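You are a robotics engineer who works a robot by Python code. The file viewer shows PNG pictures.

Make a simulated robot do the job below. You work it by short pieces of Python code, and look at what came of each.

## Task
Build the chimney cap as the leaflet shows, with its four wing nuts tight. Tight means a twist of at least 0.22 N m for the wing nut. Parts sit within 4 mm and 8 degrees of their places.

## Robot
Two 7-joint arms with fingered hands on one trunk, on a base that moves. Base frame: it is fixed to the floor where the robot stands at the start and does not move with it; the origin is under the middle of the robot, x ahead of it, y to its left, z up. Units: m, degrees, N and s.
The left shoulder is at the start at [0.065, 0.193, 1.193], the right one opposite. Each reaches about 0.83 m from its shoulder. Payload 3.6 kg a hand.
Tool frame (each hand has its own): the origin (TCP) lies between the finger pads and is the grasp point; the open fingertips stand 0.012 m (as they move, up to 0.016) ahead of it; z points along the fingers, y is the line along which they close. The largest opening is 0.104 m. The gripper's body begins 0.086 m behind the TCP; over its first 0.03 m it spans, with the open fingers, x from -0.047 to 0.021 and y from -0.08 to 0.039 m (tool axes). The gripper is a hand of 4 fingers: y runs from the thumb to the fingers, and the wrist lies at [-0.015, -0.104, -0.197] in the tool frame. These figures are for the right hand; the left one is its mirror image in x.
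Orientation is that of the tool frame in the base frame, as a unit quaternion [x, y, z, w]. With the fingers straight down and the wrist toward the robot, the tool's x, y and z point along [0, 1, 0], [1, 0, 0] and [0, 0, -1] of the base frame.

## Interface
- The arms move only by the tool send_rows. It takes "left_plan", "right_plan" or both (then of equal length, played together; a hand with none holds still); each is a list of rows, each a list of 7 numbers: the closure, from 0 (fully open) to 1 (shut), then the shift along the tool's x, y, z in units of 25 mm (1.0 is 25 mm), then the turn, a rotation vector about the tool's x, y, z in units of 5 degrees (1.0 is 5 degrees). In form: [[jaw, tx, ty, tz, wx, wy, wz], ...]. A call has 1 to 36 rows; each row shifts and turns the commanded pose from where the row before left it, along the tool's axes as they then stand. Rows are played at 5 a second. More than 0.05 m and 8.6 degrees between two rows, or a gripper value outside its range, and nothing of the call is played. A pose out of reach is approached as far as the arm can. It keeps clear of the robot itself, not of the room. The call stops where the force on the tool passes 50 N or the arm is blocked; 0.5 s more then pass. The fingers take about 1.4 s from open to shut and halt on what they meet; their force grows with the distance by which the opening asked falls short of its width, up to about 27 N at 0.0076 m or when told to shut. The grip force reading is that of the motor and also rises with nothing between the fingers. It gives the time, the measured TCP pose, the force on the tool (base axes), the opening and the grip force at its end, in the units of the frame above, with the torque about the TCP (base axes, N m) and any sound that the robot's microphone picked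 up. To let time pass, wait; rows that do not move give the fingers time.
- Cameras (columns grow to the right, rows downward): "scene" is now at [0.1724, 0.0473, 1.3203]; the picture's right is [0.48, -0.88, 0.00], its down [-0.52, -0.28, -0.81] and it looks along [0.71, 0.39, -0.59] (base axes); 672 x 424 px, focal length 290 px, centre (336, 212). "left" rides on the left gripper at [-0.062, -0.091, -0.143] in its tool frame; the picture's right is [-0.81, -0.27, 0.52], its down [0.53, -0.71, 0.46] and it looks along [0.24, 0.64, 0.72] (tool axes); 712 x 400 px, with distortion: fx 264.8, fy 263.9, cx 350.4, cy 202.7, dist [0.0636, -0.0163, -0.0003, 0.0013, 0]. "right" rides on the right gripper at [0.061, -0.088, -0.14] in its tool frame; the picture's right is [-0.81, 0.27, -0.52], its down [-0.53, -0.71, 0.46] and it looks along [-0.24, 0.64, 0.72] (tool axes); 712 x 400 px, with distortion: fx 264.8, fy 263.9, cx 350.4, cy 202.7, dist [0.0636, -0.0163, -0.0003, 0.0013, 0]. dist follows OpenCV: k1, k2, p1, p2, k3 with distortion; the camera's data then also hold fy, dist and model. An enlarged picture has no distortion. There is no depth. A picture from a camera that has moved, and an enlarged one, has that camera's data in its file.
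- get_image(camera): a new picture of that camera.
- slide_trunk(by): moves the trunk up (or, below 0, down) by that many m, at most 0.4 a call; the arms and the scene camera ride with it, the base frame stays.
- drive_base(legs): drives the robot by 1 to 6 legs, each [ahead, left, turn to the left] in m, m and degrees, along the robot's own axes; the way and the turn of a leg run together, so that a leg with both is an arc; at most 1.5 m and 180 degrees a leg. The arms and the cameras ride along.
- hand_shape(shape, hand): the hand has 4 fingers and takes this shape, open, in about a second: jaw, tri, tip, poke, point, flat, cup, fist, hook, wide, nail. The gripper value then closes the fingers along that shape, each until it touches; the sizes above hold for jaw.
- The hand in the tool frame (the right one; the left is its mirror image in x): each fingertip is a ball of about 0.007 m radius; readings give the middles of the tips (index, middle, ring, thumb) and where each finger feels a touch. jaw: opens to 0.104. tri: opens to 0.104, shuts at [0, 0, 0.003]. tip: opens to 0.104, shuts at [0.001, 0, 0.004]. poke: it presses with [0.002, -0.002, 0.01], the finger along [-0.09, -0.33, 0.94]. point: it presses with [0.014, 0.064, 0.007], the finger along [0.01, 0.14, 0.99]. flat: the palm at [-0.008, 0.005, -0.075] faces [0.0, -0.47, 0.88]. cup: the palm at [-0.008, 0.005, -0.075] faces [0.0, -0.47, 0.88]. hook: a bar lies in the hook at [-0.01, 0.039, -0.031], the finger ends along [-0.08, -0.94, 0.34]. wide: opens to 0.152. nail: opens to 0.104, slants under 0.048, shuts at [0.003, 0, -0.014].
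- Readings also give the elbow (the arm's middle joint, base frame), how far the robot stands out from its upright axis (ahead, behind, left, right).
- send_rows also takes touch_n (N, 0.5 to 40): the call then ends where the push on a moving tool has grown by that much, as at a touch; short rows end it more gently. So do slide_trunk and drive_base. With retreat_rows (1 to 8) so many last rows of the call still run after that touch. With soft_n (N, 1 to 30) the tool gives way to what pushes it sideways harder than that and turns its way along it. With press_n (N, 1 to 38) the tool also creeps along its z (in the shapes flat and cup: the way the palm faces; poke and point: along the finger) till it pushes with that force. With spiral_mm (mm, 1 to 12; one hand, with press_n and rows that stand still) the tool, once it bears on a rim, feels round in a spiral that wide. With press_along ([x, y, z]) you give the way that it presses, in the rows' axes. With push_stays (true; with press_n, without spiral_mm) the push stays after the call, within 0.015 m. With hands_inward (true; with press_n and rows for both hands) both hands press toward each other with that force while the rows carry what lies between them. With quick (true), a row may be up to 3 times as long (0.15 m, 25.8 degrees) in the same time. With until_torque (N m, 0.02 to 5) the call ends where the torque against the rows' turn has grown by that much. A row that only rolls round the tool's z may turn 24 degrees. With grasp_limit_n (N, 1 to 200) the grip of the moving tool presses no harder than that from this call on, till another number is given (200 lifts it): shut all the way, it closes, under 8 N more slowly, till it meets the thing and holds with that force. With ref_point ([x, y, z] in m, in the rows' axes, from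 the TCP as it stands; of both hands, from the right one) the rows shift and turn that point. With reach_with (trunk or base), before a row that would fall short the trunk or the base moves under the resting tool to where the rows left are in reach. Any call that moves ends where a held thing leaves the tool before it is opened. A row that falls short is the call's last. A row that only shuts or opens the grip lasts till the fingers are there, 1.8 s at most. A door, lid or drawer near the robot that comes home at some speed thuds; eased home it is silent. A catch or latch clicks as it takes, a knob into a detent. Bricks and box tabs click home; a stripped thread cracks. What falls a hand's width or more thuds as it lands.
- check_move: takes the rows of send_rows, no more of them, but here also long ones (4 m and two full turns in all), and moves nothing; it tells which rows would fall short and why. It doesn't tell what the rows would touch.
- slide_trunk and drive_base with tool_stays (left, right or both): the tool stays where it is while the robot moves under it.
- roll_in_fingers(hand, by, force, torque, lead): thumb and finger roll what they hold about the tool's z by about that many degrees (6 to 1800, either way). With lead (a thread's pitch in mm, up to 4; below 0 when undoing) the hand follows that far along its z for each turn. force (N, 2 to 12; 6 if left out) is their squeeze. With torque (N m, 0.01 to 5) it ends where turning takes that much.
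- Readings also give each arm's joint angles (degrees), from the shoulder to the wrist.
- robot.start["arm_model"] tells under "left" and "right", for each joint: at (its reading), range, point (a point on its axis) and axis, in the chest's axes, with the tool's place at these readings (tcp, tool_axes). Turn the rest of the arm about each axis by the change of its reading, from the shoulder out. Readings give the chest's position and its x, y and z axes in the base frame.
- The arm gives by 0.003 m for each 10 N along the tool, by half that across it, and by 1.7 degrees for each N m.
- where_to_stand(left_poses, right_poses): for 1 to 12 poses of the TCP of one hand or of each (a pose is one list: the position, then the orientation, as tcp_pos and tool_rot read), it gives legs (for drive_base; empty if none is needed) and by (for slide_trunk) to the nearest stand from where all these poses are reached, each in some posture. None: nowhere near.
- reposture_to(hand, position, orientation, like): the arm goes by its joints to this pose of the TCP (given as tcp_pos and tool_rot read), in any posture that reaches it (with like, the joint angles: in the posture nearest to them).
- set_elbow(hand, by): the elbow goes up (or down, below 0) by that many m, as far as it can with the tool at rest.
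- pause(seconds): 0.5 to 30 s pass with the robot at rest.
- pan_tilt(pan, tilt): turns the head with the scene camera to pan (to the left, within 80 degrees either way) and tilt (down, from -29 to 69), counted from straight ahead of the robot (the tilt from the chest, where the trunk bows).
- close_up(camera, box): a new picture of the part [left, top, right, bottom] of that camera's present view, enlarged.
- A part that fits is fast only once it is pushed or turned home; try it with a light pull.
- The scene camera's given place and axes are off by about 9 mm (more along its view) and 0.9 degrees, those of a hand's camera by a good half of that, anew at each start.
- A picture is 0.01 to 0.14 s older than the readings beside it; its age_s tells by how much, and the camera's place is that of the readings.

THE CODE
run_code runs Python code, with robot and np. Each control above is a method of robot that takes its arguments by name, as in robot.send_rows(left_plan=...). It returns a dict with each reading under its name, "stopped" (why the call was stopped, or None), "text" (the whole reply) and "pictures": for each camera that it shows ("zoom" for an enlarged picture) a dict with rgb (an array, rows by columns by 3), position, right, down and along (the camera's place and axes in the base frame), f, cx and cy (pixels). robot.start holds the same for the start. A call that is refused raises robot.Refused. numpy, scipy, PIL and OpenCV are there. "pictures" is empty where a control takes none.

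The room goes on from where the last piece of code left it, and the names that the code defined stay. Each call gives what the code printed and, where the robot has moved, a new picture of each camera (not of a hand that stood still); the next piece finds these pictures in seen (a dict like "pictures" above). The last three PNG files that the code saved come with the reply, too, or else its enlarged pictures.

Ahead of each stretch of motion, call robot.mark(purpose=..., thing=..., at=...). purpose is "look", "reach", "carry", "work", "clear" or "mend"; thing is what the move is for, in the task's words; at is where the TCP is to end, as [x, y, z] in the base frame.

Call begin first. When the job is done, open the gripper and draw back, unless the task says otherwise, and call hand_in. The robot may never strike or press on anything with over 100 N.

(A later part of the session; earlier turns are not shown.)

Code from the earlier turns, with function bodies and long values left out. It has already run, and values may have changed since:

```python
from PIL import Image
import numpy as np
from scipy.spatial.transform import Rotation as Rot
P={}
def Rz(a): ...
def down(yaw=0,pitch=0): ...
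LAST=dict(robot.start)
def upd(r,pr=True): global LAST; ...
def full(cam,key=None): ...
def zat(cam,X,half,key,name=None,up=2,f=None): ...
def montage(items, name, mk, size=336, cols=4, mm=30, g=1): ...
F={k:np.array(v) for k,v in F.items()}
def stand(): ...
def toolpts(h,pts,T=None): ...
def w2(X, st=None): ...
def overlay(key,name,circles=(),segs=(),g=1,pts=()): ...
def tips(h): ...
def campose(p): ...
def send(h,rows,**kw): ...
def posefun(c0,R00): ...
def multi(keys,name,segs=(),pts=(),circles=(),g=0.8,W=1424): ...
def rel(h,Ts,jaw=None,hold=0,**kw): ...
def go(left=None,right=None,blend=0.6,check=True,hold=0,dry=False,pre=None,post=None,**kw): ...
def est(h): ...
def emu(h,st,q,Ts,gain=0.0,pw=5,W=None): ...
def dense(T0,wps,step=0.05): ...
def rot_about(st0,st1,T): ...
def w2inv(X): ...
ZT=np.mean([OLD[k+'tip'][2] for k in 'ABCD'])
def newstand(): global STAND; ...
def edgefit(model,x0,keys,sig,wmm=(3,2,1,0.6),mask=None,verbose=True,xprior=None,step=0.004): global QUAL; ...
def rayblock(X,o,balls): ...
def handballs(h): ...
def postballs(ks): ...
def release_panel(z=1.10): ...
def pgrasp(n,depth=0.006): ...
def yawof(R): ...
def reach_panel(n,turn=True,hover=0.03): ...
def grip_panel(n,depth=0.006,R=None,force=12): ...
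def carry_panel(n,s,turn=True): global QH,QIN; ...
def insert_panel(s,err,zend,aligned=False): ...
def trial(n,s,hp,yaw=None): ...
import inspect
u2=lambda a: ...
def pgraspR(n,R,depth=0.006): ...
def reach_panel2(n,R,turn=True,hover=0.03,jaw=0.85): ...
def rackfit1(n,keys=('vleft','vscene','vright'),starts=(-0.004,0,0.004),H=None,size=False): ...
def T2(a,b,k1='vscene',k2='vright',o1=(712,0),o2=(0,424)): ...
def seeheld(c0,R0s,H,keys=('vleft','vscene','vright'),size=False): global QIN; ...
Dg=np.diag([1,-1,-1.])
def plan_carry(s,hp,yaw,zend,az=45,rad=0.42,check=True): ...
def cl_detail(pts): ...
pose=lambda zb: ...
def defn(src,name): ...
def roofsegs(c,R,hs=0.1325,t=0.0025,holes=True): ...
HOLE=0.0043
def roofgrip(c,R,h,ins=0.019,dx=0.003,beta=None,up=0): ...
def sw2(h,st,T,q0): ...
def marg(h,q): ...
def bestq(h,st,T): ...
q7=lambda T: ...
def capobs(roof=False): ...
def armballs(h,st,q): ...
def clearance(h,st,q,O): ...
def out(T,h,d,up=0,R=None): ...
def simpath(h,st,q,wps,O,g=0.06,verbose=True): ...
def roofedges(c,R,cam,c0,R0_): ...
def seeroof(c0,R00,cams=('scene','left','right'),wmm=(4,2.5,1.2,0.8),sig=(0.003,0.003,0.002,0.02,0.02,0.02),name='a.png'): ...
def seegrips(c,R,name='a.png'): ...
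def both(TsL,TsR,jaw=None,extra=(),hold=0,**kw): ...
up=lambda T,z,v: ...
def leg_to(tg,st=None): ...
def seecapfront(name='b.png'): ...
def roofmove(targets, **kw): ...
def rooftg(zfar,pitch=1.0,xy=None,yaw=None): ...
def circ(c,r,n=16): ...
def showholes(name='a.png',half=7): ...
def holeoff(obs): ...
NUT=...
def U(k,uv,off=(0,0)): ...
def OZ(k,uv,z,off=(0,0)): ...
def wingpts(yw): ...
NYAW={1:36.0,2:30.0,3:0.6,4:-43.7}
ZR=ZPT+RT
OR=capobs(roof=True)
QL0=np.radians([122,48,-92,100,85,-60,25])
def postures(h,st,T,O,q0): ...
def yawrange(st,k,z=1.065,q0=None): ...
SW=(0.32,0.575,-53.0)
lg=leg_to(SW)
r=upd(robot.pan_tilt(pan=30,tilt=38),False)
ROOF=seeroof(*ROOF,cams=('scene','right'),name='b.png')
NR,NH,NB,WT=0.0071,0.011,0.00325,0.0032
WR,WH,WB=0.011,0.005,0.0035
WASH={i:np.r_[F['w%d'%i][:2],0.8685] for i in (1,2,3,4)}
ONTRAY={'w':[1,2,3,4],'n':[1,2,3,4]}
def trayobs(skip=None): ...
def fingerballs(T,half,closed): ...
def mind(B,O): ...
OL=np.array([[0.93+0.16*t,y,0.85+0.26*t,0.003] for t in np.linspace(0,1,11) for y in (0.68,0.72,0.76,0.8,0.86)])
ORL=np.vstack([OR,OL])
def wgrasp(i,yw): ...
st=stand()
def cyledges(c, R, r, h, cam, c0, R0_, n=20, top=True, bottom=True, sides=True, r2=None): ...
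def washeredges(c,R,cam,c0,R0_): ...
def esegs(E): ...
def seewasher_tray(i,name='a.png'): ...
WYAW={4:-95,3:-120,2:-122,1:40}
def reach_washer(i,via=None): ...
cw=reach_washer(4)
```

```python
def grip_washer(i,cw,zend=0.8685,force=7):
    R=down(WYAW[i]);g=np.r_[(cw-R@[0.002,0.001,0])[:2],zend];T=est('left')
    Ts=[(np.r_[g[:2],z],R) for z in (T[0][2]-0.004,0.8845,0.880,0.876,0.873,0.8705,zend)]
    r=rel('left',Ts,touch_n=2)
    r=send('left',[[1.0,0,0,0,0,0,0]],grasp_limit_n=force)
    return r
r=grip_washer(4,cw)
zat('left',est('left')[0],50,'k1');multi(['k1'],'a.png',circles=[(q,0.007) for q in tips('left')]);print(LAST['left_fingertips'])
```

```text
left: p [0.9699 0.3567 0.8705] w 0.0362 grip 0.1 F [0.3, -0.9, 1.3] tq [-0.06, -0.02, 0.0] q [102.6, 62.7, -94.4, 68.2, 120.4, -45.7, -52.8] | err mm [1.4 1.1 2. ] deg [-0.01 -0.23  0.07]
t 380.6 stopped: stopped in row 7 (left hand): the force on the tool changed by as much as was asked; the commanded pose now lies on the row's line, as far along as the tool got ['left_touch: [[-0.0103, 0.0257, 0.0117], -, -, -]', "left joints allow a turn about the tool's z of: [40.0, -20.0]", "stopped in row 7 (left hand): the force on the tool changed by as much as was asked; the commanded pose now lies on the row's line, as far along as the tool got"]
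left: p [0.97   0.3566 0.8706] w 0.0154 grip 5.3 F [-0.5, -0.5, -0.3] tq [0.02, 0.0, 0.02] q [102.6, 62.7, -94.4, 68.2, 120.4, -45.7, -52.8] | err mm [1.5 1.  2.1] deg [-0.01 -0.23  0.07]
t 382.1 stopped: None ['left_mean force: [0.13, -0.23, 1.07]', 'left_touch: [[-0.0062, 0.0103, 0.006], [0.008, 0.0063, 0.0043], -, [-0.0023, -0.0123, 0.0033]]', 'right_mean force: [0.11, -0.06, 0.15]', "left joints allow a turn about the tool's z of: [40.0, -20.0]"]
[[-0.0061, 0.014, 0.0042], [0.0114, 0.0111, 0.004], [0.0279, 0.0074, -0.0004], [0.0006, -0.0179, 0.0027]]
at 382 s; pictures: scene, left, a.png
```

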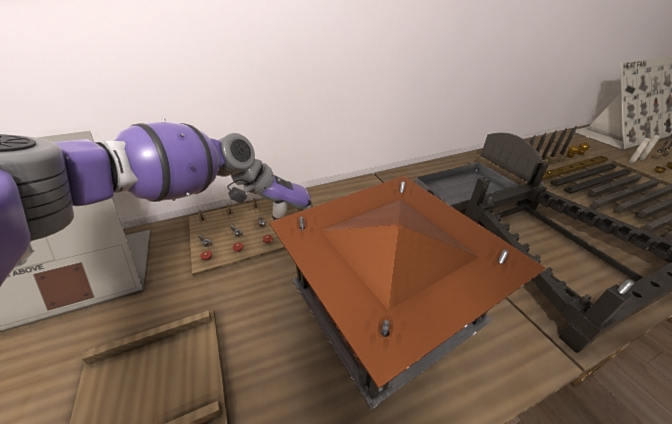

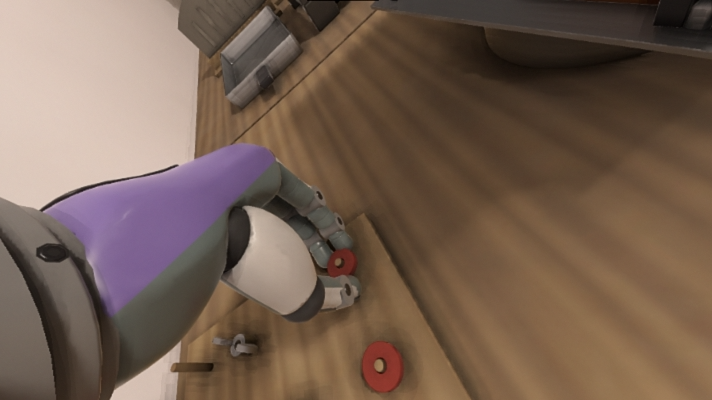

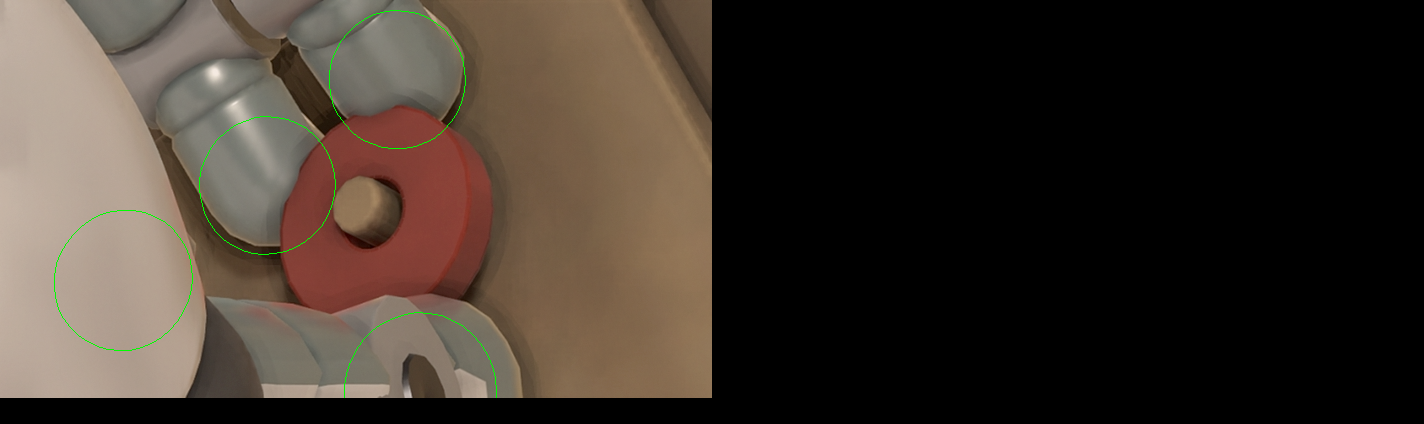

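```python
def raycyl(X,o,c,R,r,h):
    # does the segment X->o pass through the cylinder (top centre c)?
    a=R.T@(X-c);d=R.T@(o-X)
    if d[2]<=0: return False
    t0=max(0,(-h-a[2])/d[2]);t1=(0-a[2])/d[2]
    if t1<=t0: return False
    t=np.clip(-(a[:2]@d[:2])/(d[:2]@d[:2]),t0,t1);return np.linalg.norm(a[:2]+t*d[:2])<r
def rodedges(tip,cam,zlow):
    v=cam-tip;n=np.array([-v[1],v[0],0]);n/=np.linalg.norm(n);E=[]
    for z0,z1 in zip(np.linspace(zlow,ZT-0.002,4)[:-1],np.linspace(zlow,ZT-0.002,4)[1:]):
        E+=[(np.r_[tip[:2],z0+tip[2]-ZT]+s*n*0.00293,np.r_[tip[:2],z1+tip[2]-ZT]+s*n*0.00293,np.r_[tip[:2],z0],0) for s in (-1,1)]
    return E+cyledges(tip,np.eye(3),0.002,0,cam,tip,np.eye(3),n=10,bottom=False,sides=False)
def finehand(h='left'):
    ft=np.array(LAST[h+'_fingertips']);B=[]
    for f in ft[:3]:
        dip=f+[0,0.0146,-0.010];pip=np.array([f[0],0.5*f[1]+0.031,-0.030]);mcp=np.array([f[0],0.018,-0.075])
        B+=[[*f,0.0085],[*(f+dip)/2,0.0085],[*dip,0.011],[*(dip+pip)/2,0.010],[*pip,0.012]]+[[*(pip+(mcp-pip)*t),0.012] for t in (0.3,0.6,1)]
    f=ft[3];ip=f+[0,-0.013,-0.016];mp=np.array([0,0.5*f[1]-0.040,-0.045])
    B+=[[*f,0.0095],[*(f+ip)/2,0.0095],[*ip,0.012],[*(ip+mp)/2,0.011],[*mp,0.015],[0,-0.05,-0.065,0.022],[0.005,-0.05,-0.09,0.028],[0.012,0,-0.095,0.035],[0.012,-0.04,-0.12,0.04]]
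    B=np.array(B);return np.c_[w2(toolpts(h,B[:,:3],est(h))),B[:,3]]
def itemedges(kind,c,R,cam,c0,R0_):
    if kind=='w': return washeredges(c,R,cam,c0,R0_)+cyledges(c,R,WB,0,cam,c0,R0_,n=10,bottom=False,sides=False)
    return nutedges(c,R,cam,c0,R0_)
def seeitem(kind,k,cams=('left','scene','right'),wmm=(2.5,1.5,1,0.6),name='a.png',starts=((0,0,0),),zlow=None,sig=None):
    global IN,ITEM,QUALI
    T=est('left');c0=w2(T[0]+T[1]@IN[0]);R00=T[1]@IN[1];tip=F[k+'tip'];H=WH if kind=='w' else NH;rr=WR if kind=='w' else NR
    zlow=(ZR+0.002 if kind=='w' else ZR+WH+0.0015) if zlow is None else zlow
    mid=(c0+np.r_[tip[:2],zlow])/2;rad=0.5*np.linalg.norm(c0-np.r_[tip[:2],zlow])+(0.010 if kind=='w' else 0.014);keys=[]
    for cm in cams:
        f=full(cm);o,Rc=campose(f);zat(cm,mid,max(14,1.6*rad*f['f']/((mid-o)@Rc[:,2])),'v'+cm,f=f);keys.append('v'+cm)
    pf=posefun(c0,R00);cp=[campose(P[q])[0] for q in keys];balls=finehand()
    def shift(x,cam):
        i=int(np.argmin([np.linalg.norm(cam-q) for q in cp]));v=cam-c0;n=np.array([-v[1],v[0],0]);n/=np.linalg.norm(n);up=np.cross(v,n);up/=np.linalg.norm(up);return n*x[6+2*i]+up*x[7+2*i]
    def model(x,cam,xs):
        sh=shift(x,cam);c,R=pf(x);return itemedges(kind,c+sh,R,cam,*pf(xs))+rodedges(tip+sh,cam,zlow)
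    cur_=[c0,R00]
    def mask(X,p,o):
        if rayblock(X,o,balls): return True
        c,R=cur_;Y=R.T@(X-c)
        if np.linalg.norm((X-tip)[:2])<0.0052 and Y[2]<-H+0.0005: return raycyl(X,o,c,R,rr+0.0012,H+0.0005)
        return kind=='n' and nutself(Y,R.T@(o-c))
    sg=np.r_[sig or [0.003,0.003,0.003,0.08,0.08,0.2 if kind=='n' else 0.001],np.concatenate([[0.002,0.002] if cm=='left' else [0.0012,0.0012] for cm in cams])];best=None
    for s0 in starts:
        xi=np.zeros(len(sg));xi[:len(s0)]=s0;cur_[:]=pf(xi)
        x=edgefit(model,xi,keys,sg,wmm[:2],mask,False,xprior=np.zeros(len(sg)),step=0.0015);cur_[:]=pf(x)
        x=edgefit(model,x,keys,sg,wmm[2:],mask,False,xprior=np.zeros(len(sg)),step=0.0015)
        if best is None or QUAL>best[0]: best=(QUAL,x)
    QUALI,x=best;c,R=pf(x);ITEM=(c,R);b=c-R[:,2]*H;err=(b-tip)*1000
    IN=(T[1].T@(c-w2(T[0])),T[1].T@R)
    print('q',round(QUALI),'bottom centre minus tip mm',err.round(1),'tilt',np.degrees([R[0,2],R[1,2]]).round(1),'view shifts',(x[6:]*1000).round(1),'in hand',(IN[0]*1000).round(1),np.degrees(Rot.from_matrix(IN[1]@Dg).as_rotvec()).round(1))
    ims=[overlay({**P[q],'up':1},None,(),esegs(model(x,o,x)),0.8,()) for q,o in zip(keys,cp)];im=Image.new('RGB',(1424,424*((len(ims)+1)//2)))
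    for i,a_ in enumerate(ims): im.paste(a_,((i%2)*712,(i//2)*424))
    im.save(name);return err
def itempose(k,zb,yaw,H,level=True):
    # tool pose that puts the item's bottom centre on the rod's axis, zb over the tip
    Rt=down(yaw)
    if level:
        a=Rt@IN[1][:,2];ax=np.cross(a,[0,0,1]);Rt=Rot.from_rotvec(ax/np.linalg.norm(ax+1e-12)*np.arcsin(np.linalg.norm(ax))).as_matrix()@Rt
    return w2inv(F[k+'tip']+[0,0,zb])-Rt@(IN[0]-IN[1][:,2]*H),Rt
def carry_item(kind,i,k,yaw=-90,hd=None,zb=0.007):
    T=est('left');H=WH if kind=='w' else NH;G=itempose(k,zb,yaw,H,level=False);st=stand()
    robot.mark(purpose='carry',thing='washer' if kind=='w' else 'wing nut',at=(G[0]-[0,0,zb+0.012*(kind=='w')]).tolist())
    G1=G if hd is None else rot_about((st[0],st[1],hd),st,(G[0]+[0,0,0.035],G[1]))
    y0=yawof(T[1]);y0=y0-360 if y0>100 else y0;y1=yaw if hd is None else yaw+st[2]-hd
    top=np.r_[T[0][:2]+[-0.02,0.0],1.085]
    w=[(T[0]+[0,0,0.025],T[1],0.25),(top,down(y0+0.4*(y1-y0)),0.9)]
    if hd is None: w+=[(G[0]+[0,0,0.045 if k in 'AB' else 0.025],G[1],0.85),(G[0],G[1],0.3)]
    else: w+=[(G1[0]+[0,0,0.01],G1[1],0.85)]
    q=np.radians(LAST['left_joint angles']);o=emu('left',st,q,dense(T,[x[:2] for x in w]),0.06)
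    cl=min(clearance('left',st,x[0],ORL)[0] for x in o[:-2]);print('emu margin',round(min(marg('left',x[0]) for x in o)),'clear',round(cl,3))
    if cl<0.008: return None
    r=go(left=w)
    if r is None or r['stopped']: return None
    ONTRAY[kind].remove(i);return r
IN=(np.array([0.001,-0.002,0.002]),Dg.copy())
r=carry_item('w',4,'C')
if r: err=seeitem('w','C',starts=((0,0,0),(.002,0,0),(-.002,0,0),(0,.002,0),(0,-.002,0)))
```

```text
emu margin 40 clear 0.052
left: p [0.8095 0.1993 1.0691] w 0.0136 grip 7.1 F [0.1, 0.0, 0.1] tq [0.02, -0.01, 0.02] q [127.4, 46.9, -94.6, 88.8, 95.4, -57.2, 4.8] | err mm [-0.2  0.3  0.6] deg [ 0.11  0.34 -0.34]
t 385.8 stopped: None ['left_touch: [[-0.0046, 0.0089, 0.0037], [0.0086, 0.0063, 0.0042], -, [-0.0017, -0.011, 0.0033]]', "left joints allow a turn about the tool's z of: [80.0, -160.0]"]
q 122 bottom centre minus tip mm [-2.4 -0.4  5.4] tilt [-0.4 -1.4] view shifts [ 0.3  1.2  1.2  2.  -0.7  0.7] in hand [-0.9 -0.7  3.5] [ 1.4  0.7 -0. ]
at 386 s; pictures: scene, left, a.png
```

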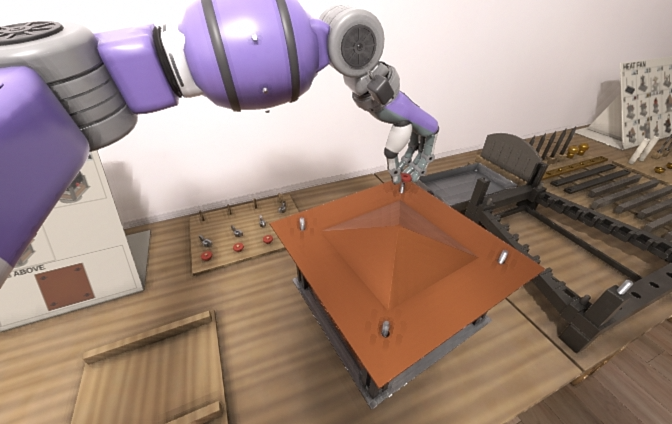

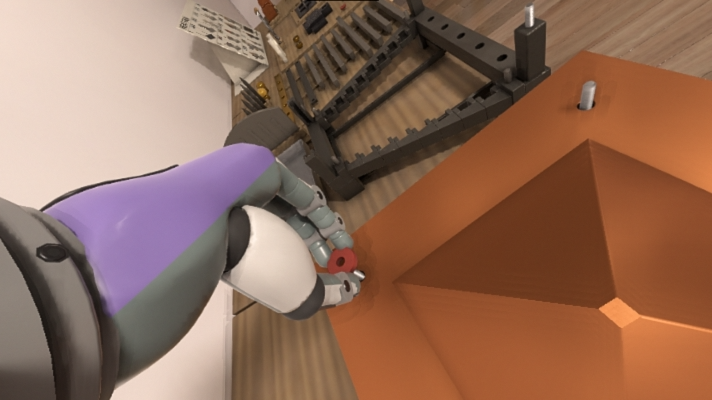

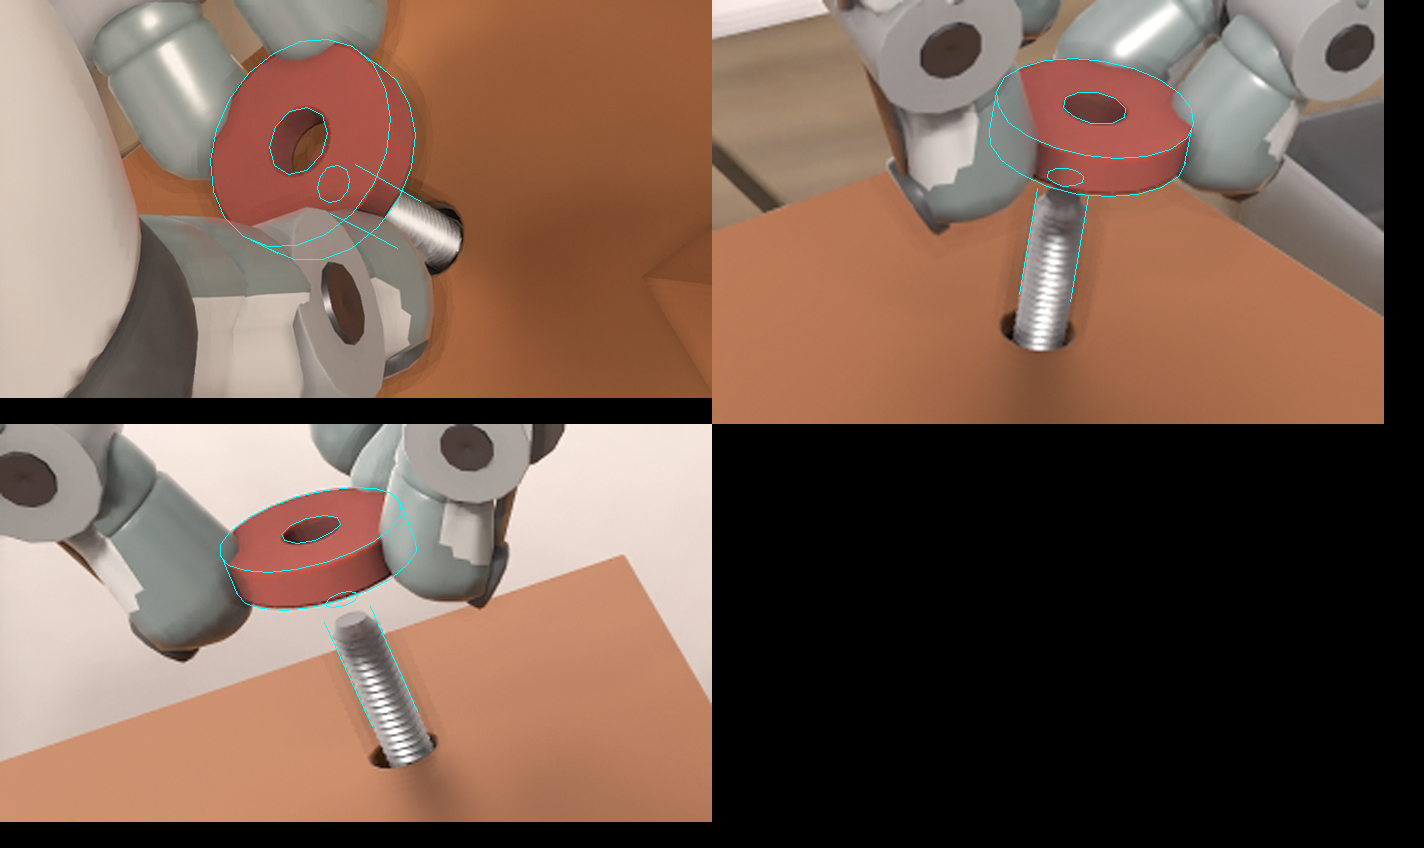

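```python
def holeedges(c,cam):
    az=np.arctan2(cam[1]-c[1],cam[0]-c[0]);an=az+np.radians(np.linspace(-105,105,10));f=lambda a:c+HOLE*np.array([np.cos(a),np.sin(a),0])
    return [(f(a),f(b),c,0) for a,b in zip(an[:-1],an[1:])]
def rodfit(k,cam,key):
    tip=F[k+'tip'];zat(cam,tip-[0,0,0.009],max(12,1.6*0.014*full(cam)['f']/np.linalg.norm(tip-campose(full(cam))[0])),key);o=campose(P[key])[0]
    v=o-tip;n=np.array([-v[1],v[0],0]);n/=np.linalg.norm(n);up=np.cross(v,n);up/=np.linalg.norm(up);hz=np.r_[v[:2],0]/np.hypot(*v[:2])
    model=lambda x,cm,xs:rodedges(tip+n*x[0]+up*x[1],cm,ZR+0.003)+holeedges(np.r_[tip[:2],ZR]+n*(x[0]+x[2])+up*x[1]+hz*x[3],cm)
    best=None
    for s in (-0.003,-0.0015,0,0.0015,0.003):
        for t in (-0.0015,0,0.0015):
            x=edgefit(model,np.array([t,s,0,0]),[key],np.array([0.003,0.003,0.001,0.001]),(1.2,0.8,0.5),None,False,xprior=np.zeros(4),step=0.0012)
            if best is None or QUAL>best[0]: best=(QUAL,x)
    x=best[1];d=n*x[2]+hz*x[3];print(k,cam,'q',round(best[0]),'shift',(x[:2]*1000).round(1),'hole minus rod',(d[:2]*1000).round(1),'lateral',n[:2].round(2),round(x[2]*1000,2));return x,esegs(model(x,o,x)),n,d
segs=[];HO={}
ims=[]
for k in 'ABD':
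    for cam in ('scene','right'):
        x,sg_,n_,d_=rodfit(k,cam,'r'+k+cam);HO[k,cam]=(n_,x[2],d_);ims.append(overlay({**P['r'+k+cam],'up':1},None,(),sg_,0.8,()).resize((474,290)))
im=Image.new('RGB',(1422,580))
for i,a_ in enumerate(ims): im.paste(a_,((i//2)*474,(i%2)*290))
im.save('a.png')
```

```text
A scene q 55 shift [ 0.4 -0.1] hole minus rod [-0.7 -0.3] lateral [-0.65 -0.76] 0.68
A right q 56 shift [-1.3 -0.7] hole minus rod [-0.4  0.1] lateral [ 0.59 -0.81] -0.31
B scene q 52 shift [ 0.9 -0. ] hole minus rod [ 0.1 -0.5] lateral [-0.89 -0.46] 0.19
B right q 53 shift [-1.1 -1.4] hole minus rod [ 0.3 -0.1] lateral [ 0.15 -0.99] 0.1
D scene q 55 shift [ 0.8 -0.2] hole minus rod [-0.7  0.4] lateral [-0.25 -0.97] -0.2
D right q 52 shift [-0.9 -1.2] hole minus rod [-0.1  0.9] lateral [ 0.46 -0.89] -0.86
at 386 s; pictures: a.png
```

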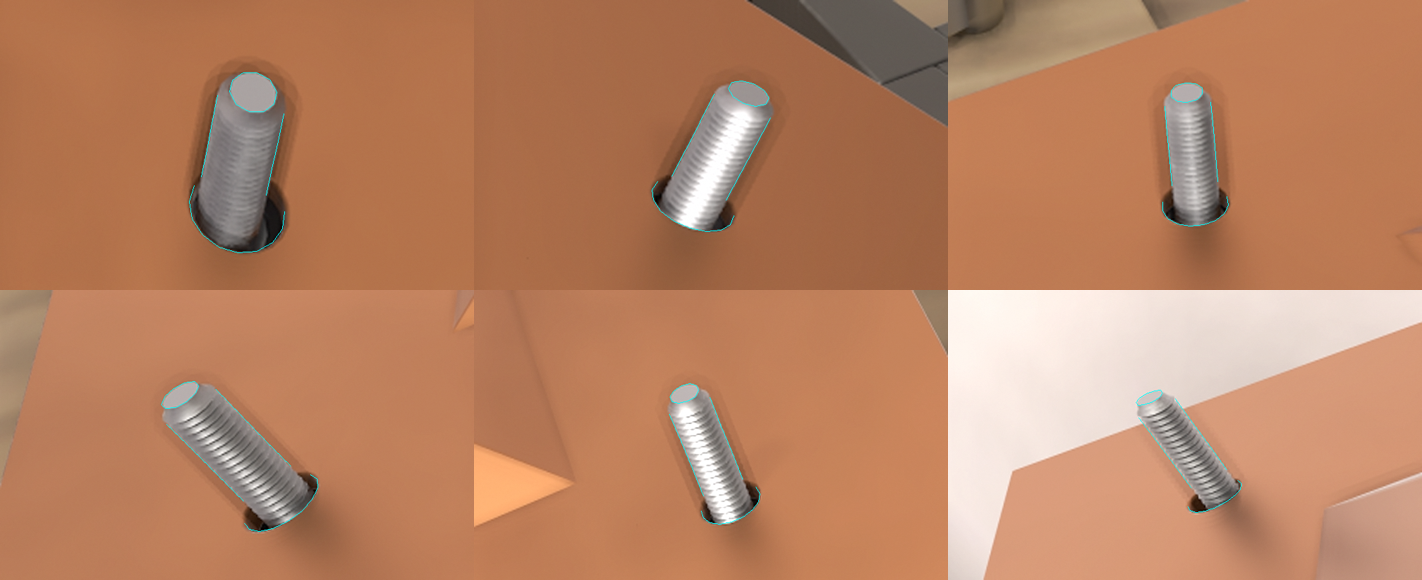

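```python
HOFF={'A':np.array([-0.0006,-0.0002,0]),'B':np.array([0.0001,-0.0002,0]),'C':np.array([0.0002,0.0005,0]),'D':np.array([-0.0005,0.0005,0])}
VS={'scene':np.array([0.0008,-0.0001]),'right':np.array([-0.001,-0.0012]),'left':np.zeros(2)}
WON={};NON={}
src=inspect.getsource(seeitem)
src=src.replace("return n*x[6+2*i]+up*x[7+2*i]","return n*(x[6+2*i]+VS[cams[i]][0])+up*(x[7+2*i]+VS[cams[i]][1])")
src=src.replace("+rodedges(tip+sh,cam,zlow)","+rodedges(tip+sh,cam,zlow)+(holeedges(np.r_[tip[:2],ZR]+HOFF[k]+sh,cam) if kind=='w' else seatedges(k,sh,cam))")
src=src.replace("[0.0012,0.0012]","[0.0005,0.0004]").replace("<0.0052 and","<(0.0068 if kind=='w' else 0.015) and")
defn(src,'seeitem')
ST5=((0,0,0),(.002,0,0),(-.002,0,0),(0,.002,0),(0,-.002,0))
err=seeitem('w','C',starts=ST5+((0,0,.002),(.002,0,.002)))
```

```text
q 194 bottom centre minus tip mm [-2.4 -0.3  7.8] tilt [-0.4 -1.7] view shifts [ 0.3 -0.2  0.4 -0.   0.3 -0.4] in hand [-0.9 -0.7  1.1] [ 1.7  0.8 -0. ]
at 386 s; pictures: a.png
```

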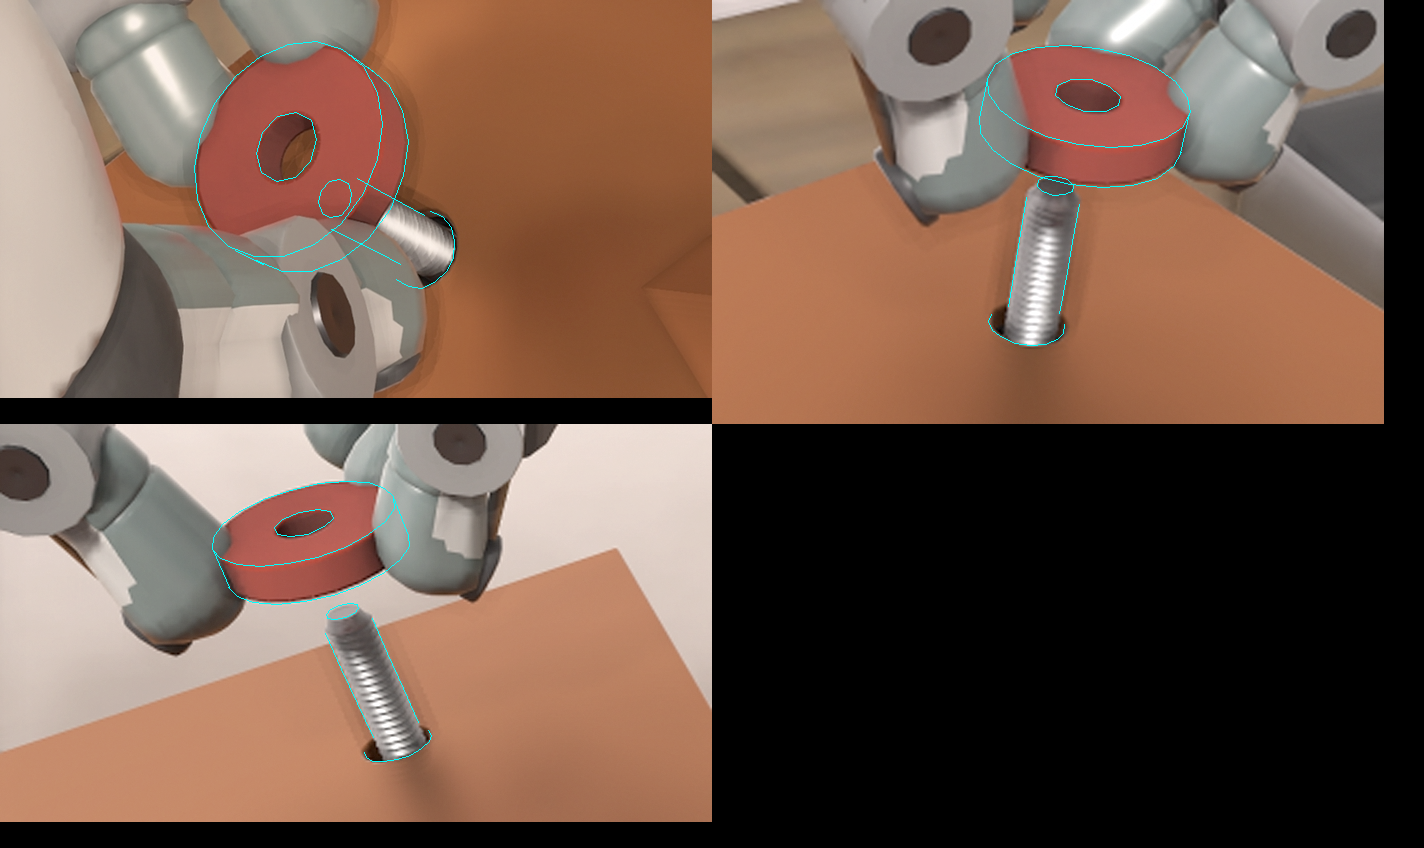

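```python
def shiftto(d,**kw):
    T=est('left');return rel('left',[(T[0]+np.array(x),T[1]) for x in d],**kw)
def set_washer(k,err):
    for it in range(3):
        if np.hypot(*err[:2])<0.9 and err[2]<4: break
        e=err/1000;dz=0.0015-e[2]
        shiftto([[-e[0],-e[1],dz*0.5],[-e[0],-e[1],dz]] if dz<-0.002 else [[-e[0],-e[1],max(dz,0)]],hold=1)
        err=seeitem('w',k,starts=((0,0,0),(.001,.001,0),(-.001,-.001,0)))
        if QUALI<110: return False
    else: return False
    e=err/1000;T=est('left');dzs=np.linspace(-e[2]-0.002,ZR+0.0125-T[0][2],5)
    r=shiftto([[-e[0],-e[1],-0.0005]]+[[-e[0],-e[1],z] for z in dzs],touch_n=2.5)
    T=est('left');zb=(T[0]+T[1]@IN[0])[2]-WH;print('washer bottom over the roof mm',round((zb-ZR)*1000,1))
    zat('scene',F[k+'tip']-[0,0,0.008],16,'k1');zat('right',F[k+'tip']-[0,0,0.008],14,'k2');multi(['k1','k2'],'b.png')
    return zb<ZT-0.007
def release_small(thing,z=1.095,jaw=0.70):
    T=est('left');up=np.r_[T[0][:2],z];robot.mark(purpose='clear',thing=thing,at=up.tolist())
    return go(left=[(T[0]+[0,0,0.02],T[1],0.4),(up,T[1],0.7)],blend=0.45,pre=[jaw])
ok=set_washer('C',err);print(ok)
```

```text
left: p [0.8113 0.1992 1.0608] w 0.0136 grip 7.1 F [-0.4, 0.4, 0.5] tq [-0.02, -0.02, 0.02] q [126.5, 47.1, -94.6, 88.5, 95.1, -56.5, 4.3] | err mm [-0.2 -0.9 -1.3] deg [ 0.07 -0.05 -0.03]
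t 386.5 stopped: None ['left_touch: [[-0.0047, 0.0092, 0.0046], [0.0082, 0.0058, 0.0037], -, [-0.0018, -0.0119, 0.0025]]', "left joints allow a turn about the tool's z of: [70.0, -160.0]"]
q 159 bottom centre minus tip mm [ 0.7 -0.3  1.5] tilt [-0.6 -1.5] view shifts [ 0.8  0.6  0.4 -0.   0.2 -0.2] in hand [-0.7 -1.3  1.3] [ 1.4  1.1 -0. ]
left: p [0.8122 0.2004 1.0495] w 0.0134 grip 6.9 F [0.2, -0.1, 0.4] tq [-0.02, -0.01, 0.0] q [125.2, 47.5, -94.8, 89.3, 93.9, -55.3, 4.7] | err mm [0.9 0.9 1.1] deg [ 0.08 -0.1  -0.02]
t 388.6 stopped: stopped in row 6 (left hand): the force on the tool changed by as much as was asked; the commanded pose now lies on the row's line, as far along as the tool got ['left_touch: [[-0.0065, 0.0098, 0.0051], [0.0085, 0.0055, 0.004], -, [-0.0022, -0.0108, 0.004]]', "left joints allow a turn about the tool's z of: [80.0, -160.0]", "stopped in row 6 (left hand): the force on the tool changed by as much as was asked; the commanded pose now lies on the row's line, as far along as the tool got"]
washer bottom over the roof mm 7.6
True
at 389 s; pictures: scene, left, a.png, b.png
```

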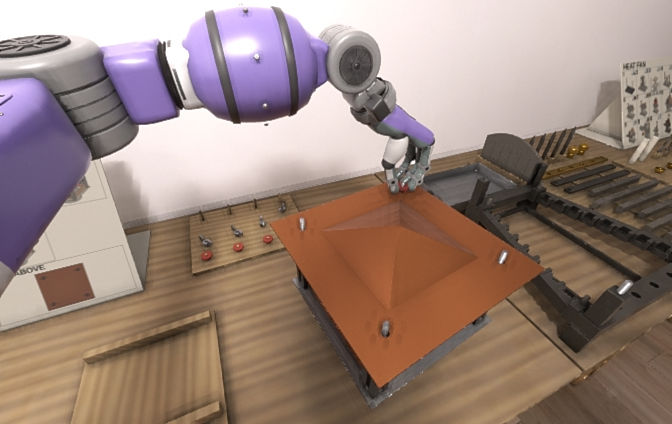

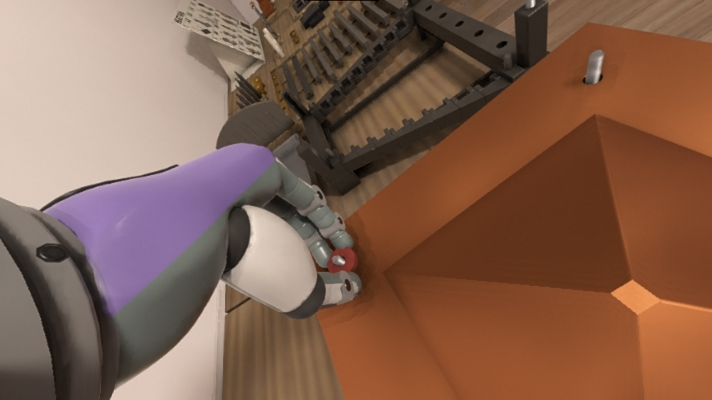

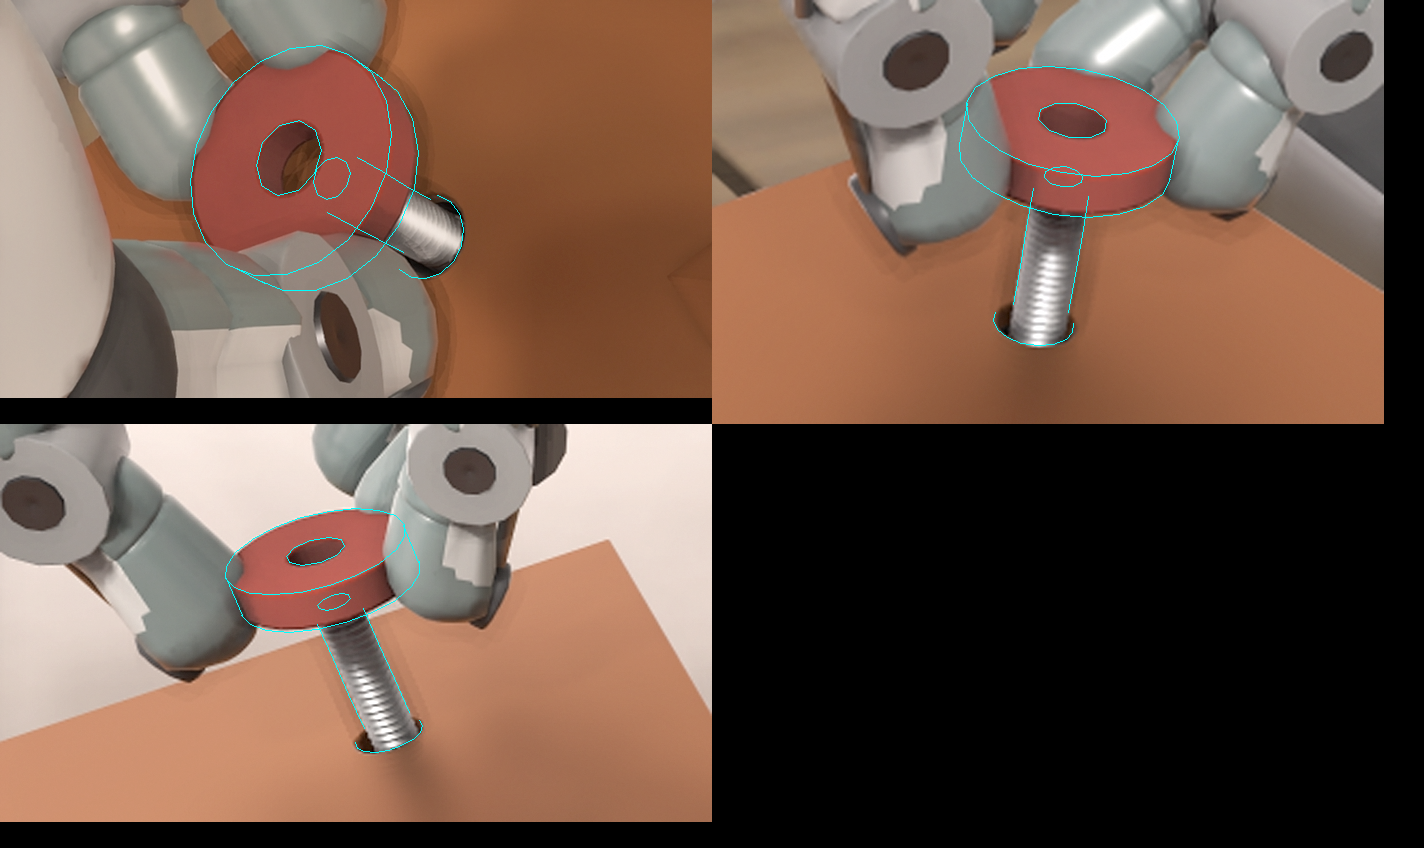

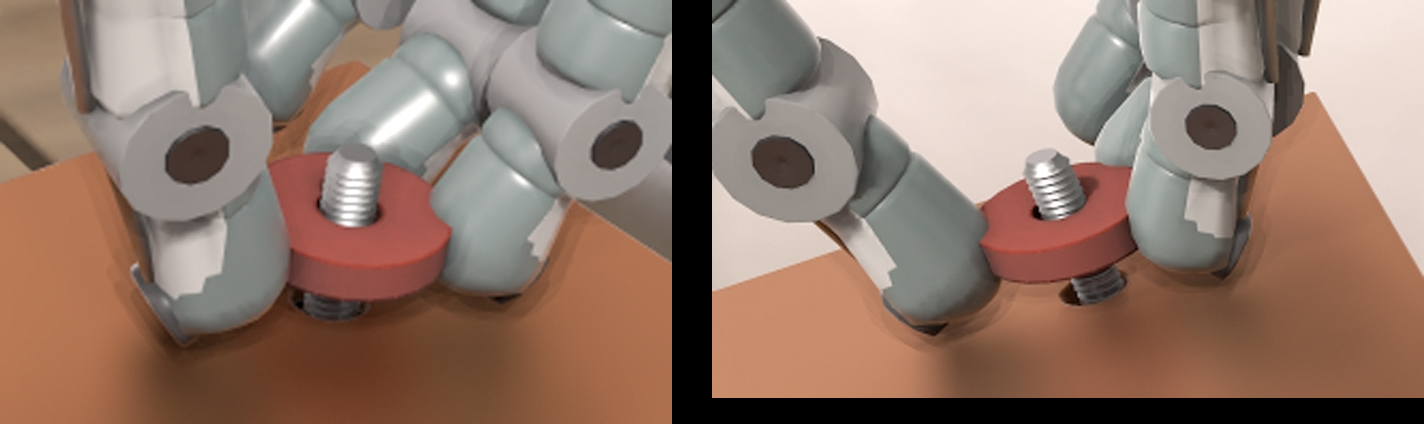

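```python
def via_out(k,yw):
    T=est('left');y0=yawof(T[1]);y0=y0-360 if y0>100 else y0;v=[]
    if k in 'AB': v.append((np.r_[(T[0][:2]+[0.85,0.40])/2,1.125],down(y0+0.3*(yw-y0)),0.9))
    v.append((np.array([0.90,0.5*T[0][1]+0.21,1.095]),down(y0+0.65*(yw-y0)),0.9));return v
r=release_small('washer',z=1.078,jaw=0.66);WON['C']=True
zat('scene',F['Ctip']-[0,0,0.012],12,'k1');zat('right',F['Ctip']-[0,0,0.012],12,'k2');multi(['k1','k2'],'b.png')
cw=reach_washer(3,via_out('C',WYAW[3]))
```

```text
left: p [0.8124 0.2003 1.078 ] w 0.0365 grip 0.1 F [-0.5, -0.3, 0.0] tq [-0.01, 0.0, 0.01] q [127.3, 47.0, -93.0, 88.2, 95.6, -58.8, 4.2] | err mm [0.8 0.4 0. ] deg [ 0.11 -0.04  0.  ]
t 390.9 stopped: None ["left joints allow a turn about the tool's z of: [70.0, -150.0]"]
emu margin 31 clear 0.051
left: p [0.9669 0.4271 0.8917] w 0.0365 grip 0.0 F [-0.5, 0.1, -0.4] tq [0.01, 0.0, -0.03] q [100.1, 66.3, -87.5, 61.8, 127.9, -68.2, -83.6] | err mm [-0.1  2.8 -1.1] deg [-0.06 -0.22  0.45]
t 394.3 stopped: None ["left joints allow a turn about the tool's z of: [40.0, -240.0]"]
washer 3 off mm [ 1.4 -2.3 -0.2] q 40
at 394 s; pictures: scene, left, b.png, a.png
```

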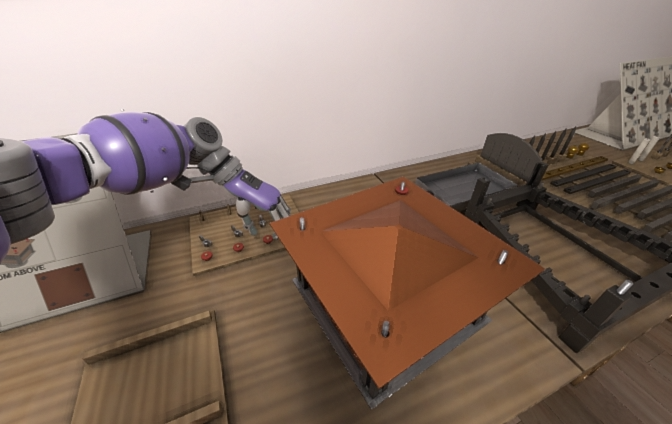

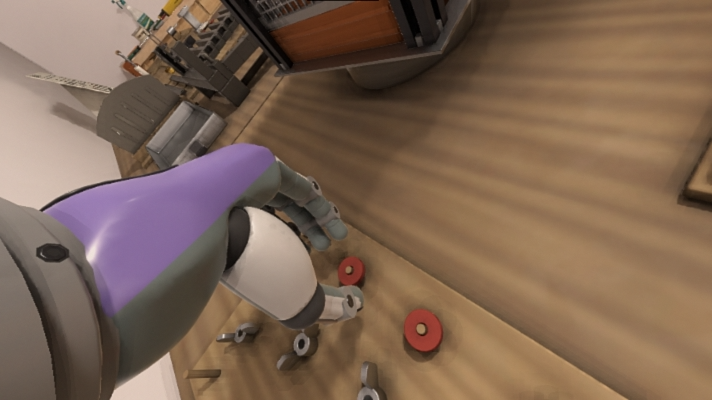

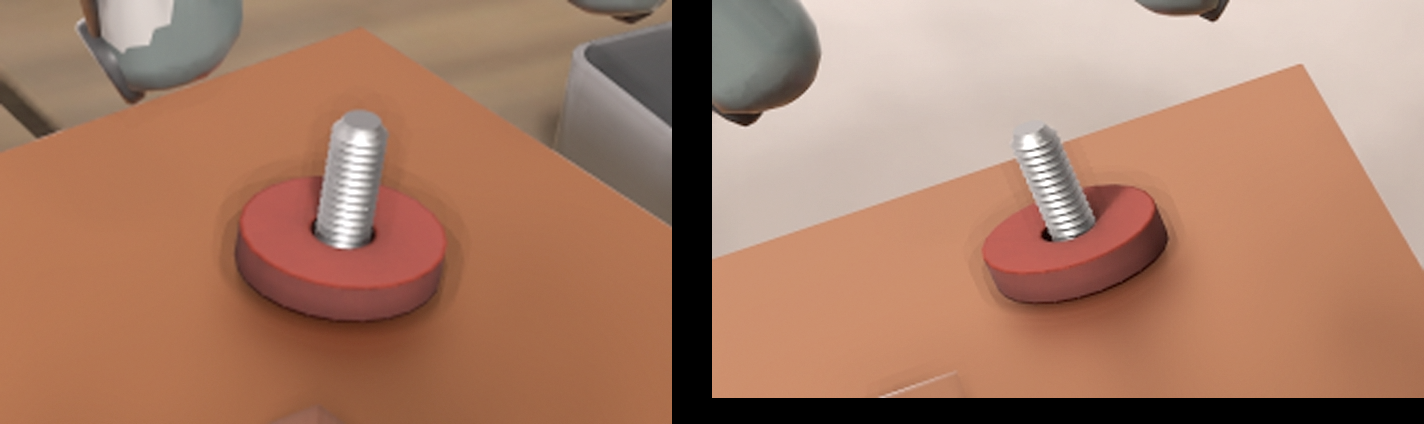

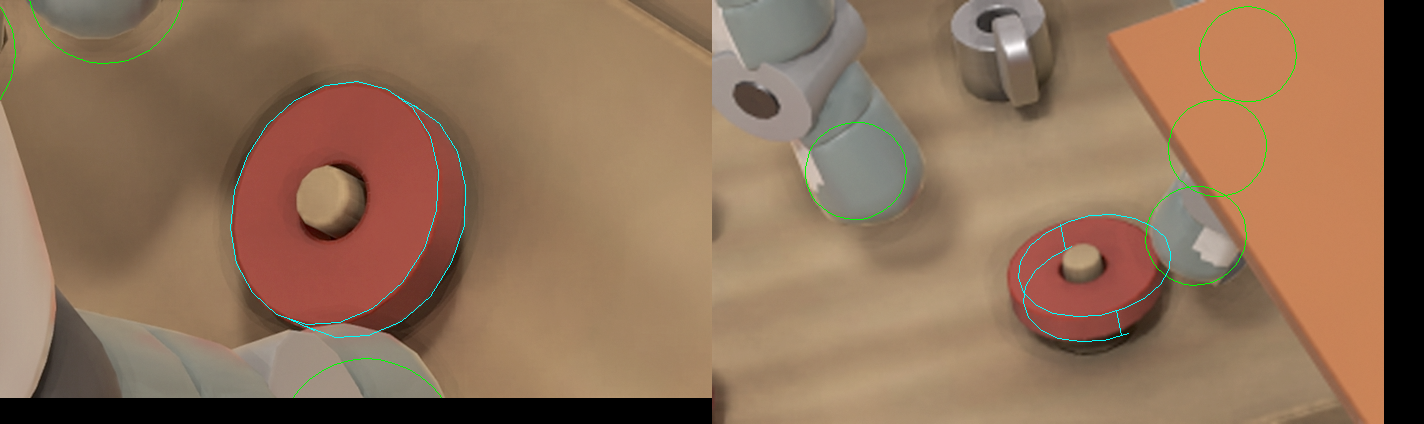

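```python
defn(inspect.getsource(grip_washer).replace('[0.002,0.001,0]','[0.0,-0.0005,0]').replace('zend=0.8685','zend=0.8692'),'grip_washer')
r=grip_washer(3,cw)
if 0.011<r['left_width']<0.019:
    IN=(np.array([-0.0008,-0.001,0.0012]),Dg.copy())
    r=carry_item('w',3,'D',yaw=-108)
    if r: err=seeitem('w','D',starts=ST5)
```

```text
left: p [0.9688 0.4213 0.8717] w 0.0366 grip 0.1 F [-0.2, -0.5, 0.3] tq [0.03, 0.0, 0.01] q [97.3, 63.4, -86.7, 57.5, 128.6, -67.7, -86.7] | err mm [-0.6  1.6  2.5] deg [-0.06 -0.22 -0.16]
t 396.6 stopped: stopped in row 7 (left hand): the force on the tool changed by as much as was asked; the commanded pose now lies on the row's line, as far along as the tool got ["left joints allow a turn about the tool's z of: [30.0, -50.0]", "stopped in row 7 (left hand): the force on the tool changed by as much as was asked; the commanded pose now lies on the row's line, as far along as the tool got"]
left: p [0.9688 0.4211 0.872 ] w 0.0161 grip 2.0 F [-0.3, 0.6, -0.2] tq [-0.03, 0.04, 0.01] q [97.3, 63.4, -86.6, 57.5, 128.6, -67.8, -86.7] | err mm [-0.6  1.4  2.8] deg [-0.03 -0.11 -0.13]
t 398.1 stopped: None ['left_mean force: [0.28, 0.14, 0.87]', 'left_touch: [[-0.0095, 0.0187, 0.0113], [0.0061, 0.0048, 0.0054], -, [-0.001, -0.011, 0.0029]]', 'right_mean force: [0.16, -0.26, 0.0]', "left joints allow a turn about the tool's z of: [30.0, -50.0]"]
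emu margin 27 clear 0.061
left: p [0.7826 0.3883 1.0688] w 0.0113 grip 4.7 F [0.5, -0.4, 0.8] tq [-0.01, 0.02, 0.04] q [117.3, 79.4, -79.5, 116.9, 107.7, -65.7, -18.8] | err mm [-1.1  0.4  1.1] deg [ 0.15  0.21 -0.06]
t 401.5 stopped: None ['left_touch: [[-0.006, 0.0105, 0.0036], [0.008, 0.0055, 0.0039], -, [-0.0002, -0.0099, 0.0027]]', "left joints allow a turn about the tool's z of: [160.0, -170.0]"]
q 188 bottom centre minus tip mm [-2.2 -0.3  8.5] tilt [ 4.1 -4.5] view shifts [ 0.7  1.  -0.  -0.2  0.1  0. ] in hand [-1.8 -0.9  1.1] [ 3. -5. -0.]
at 402 s; pictures: scene, left, a.png
```

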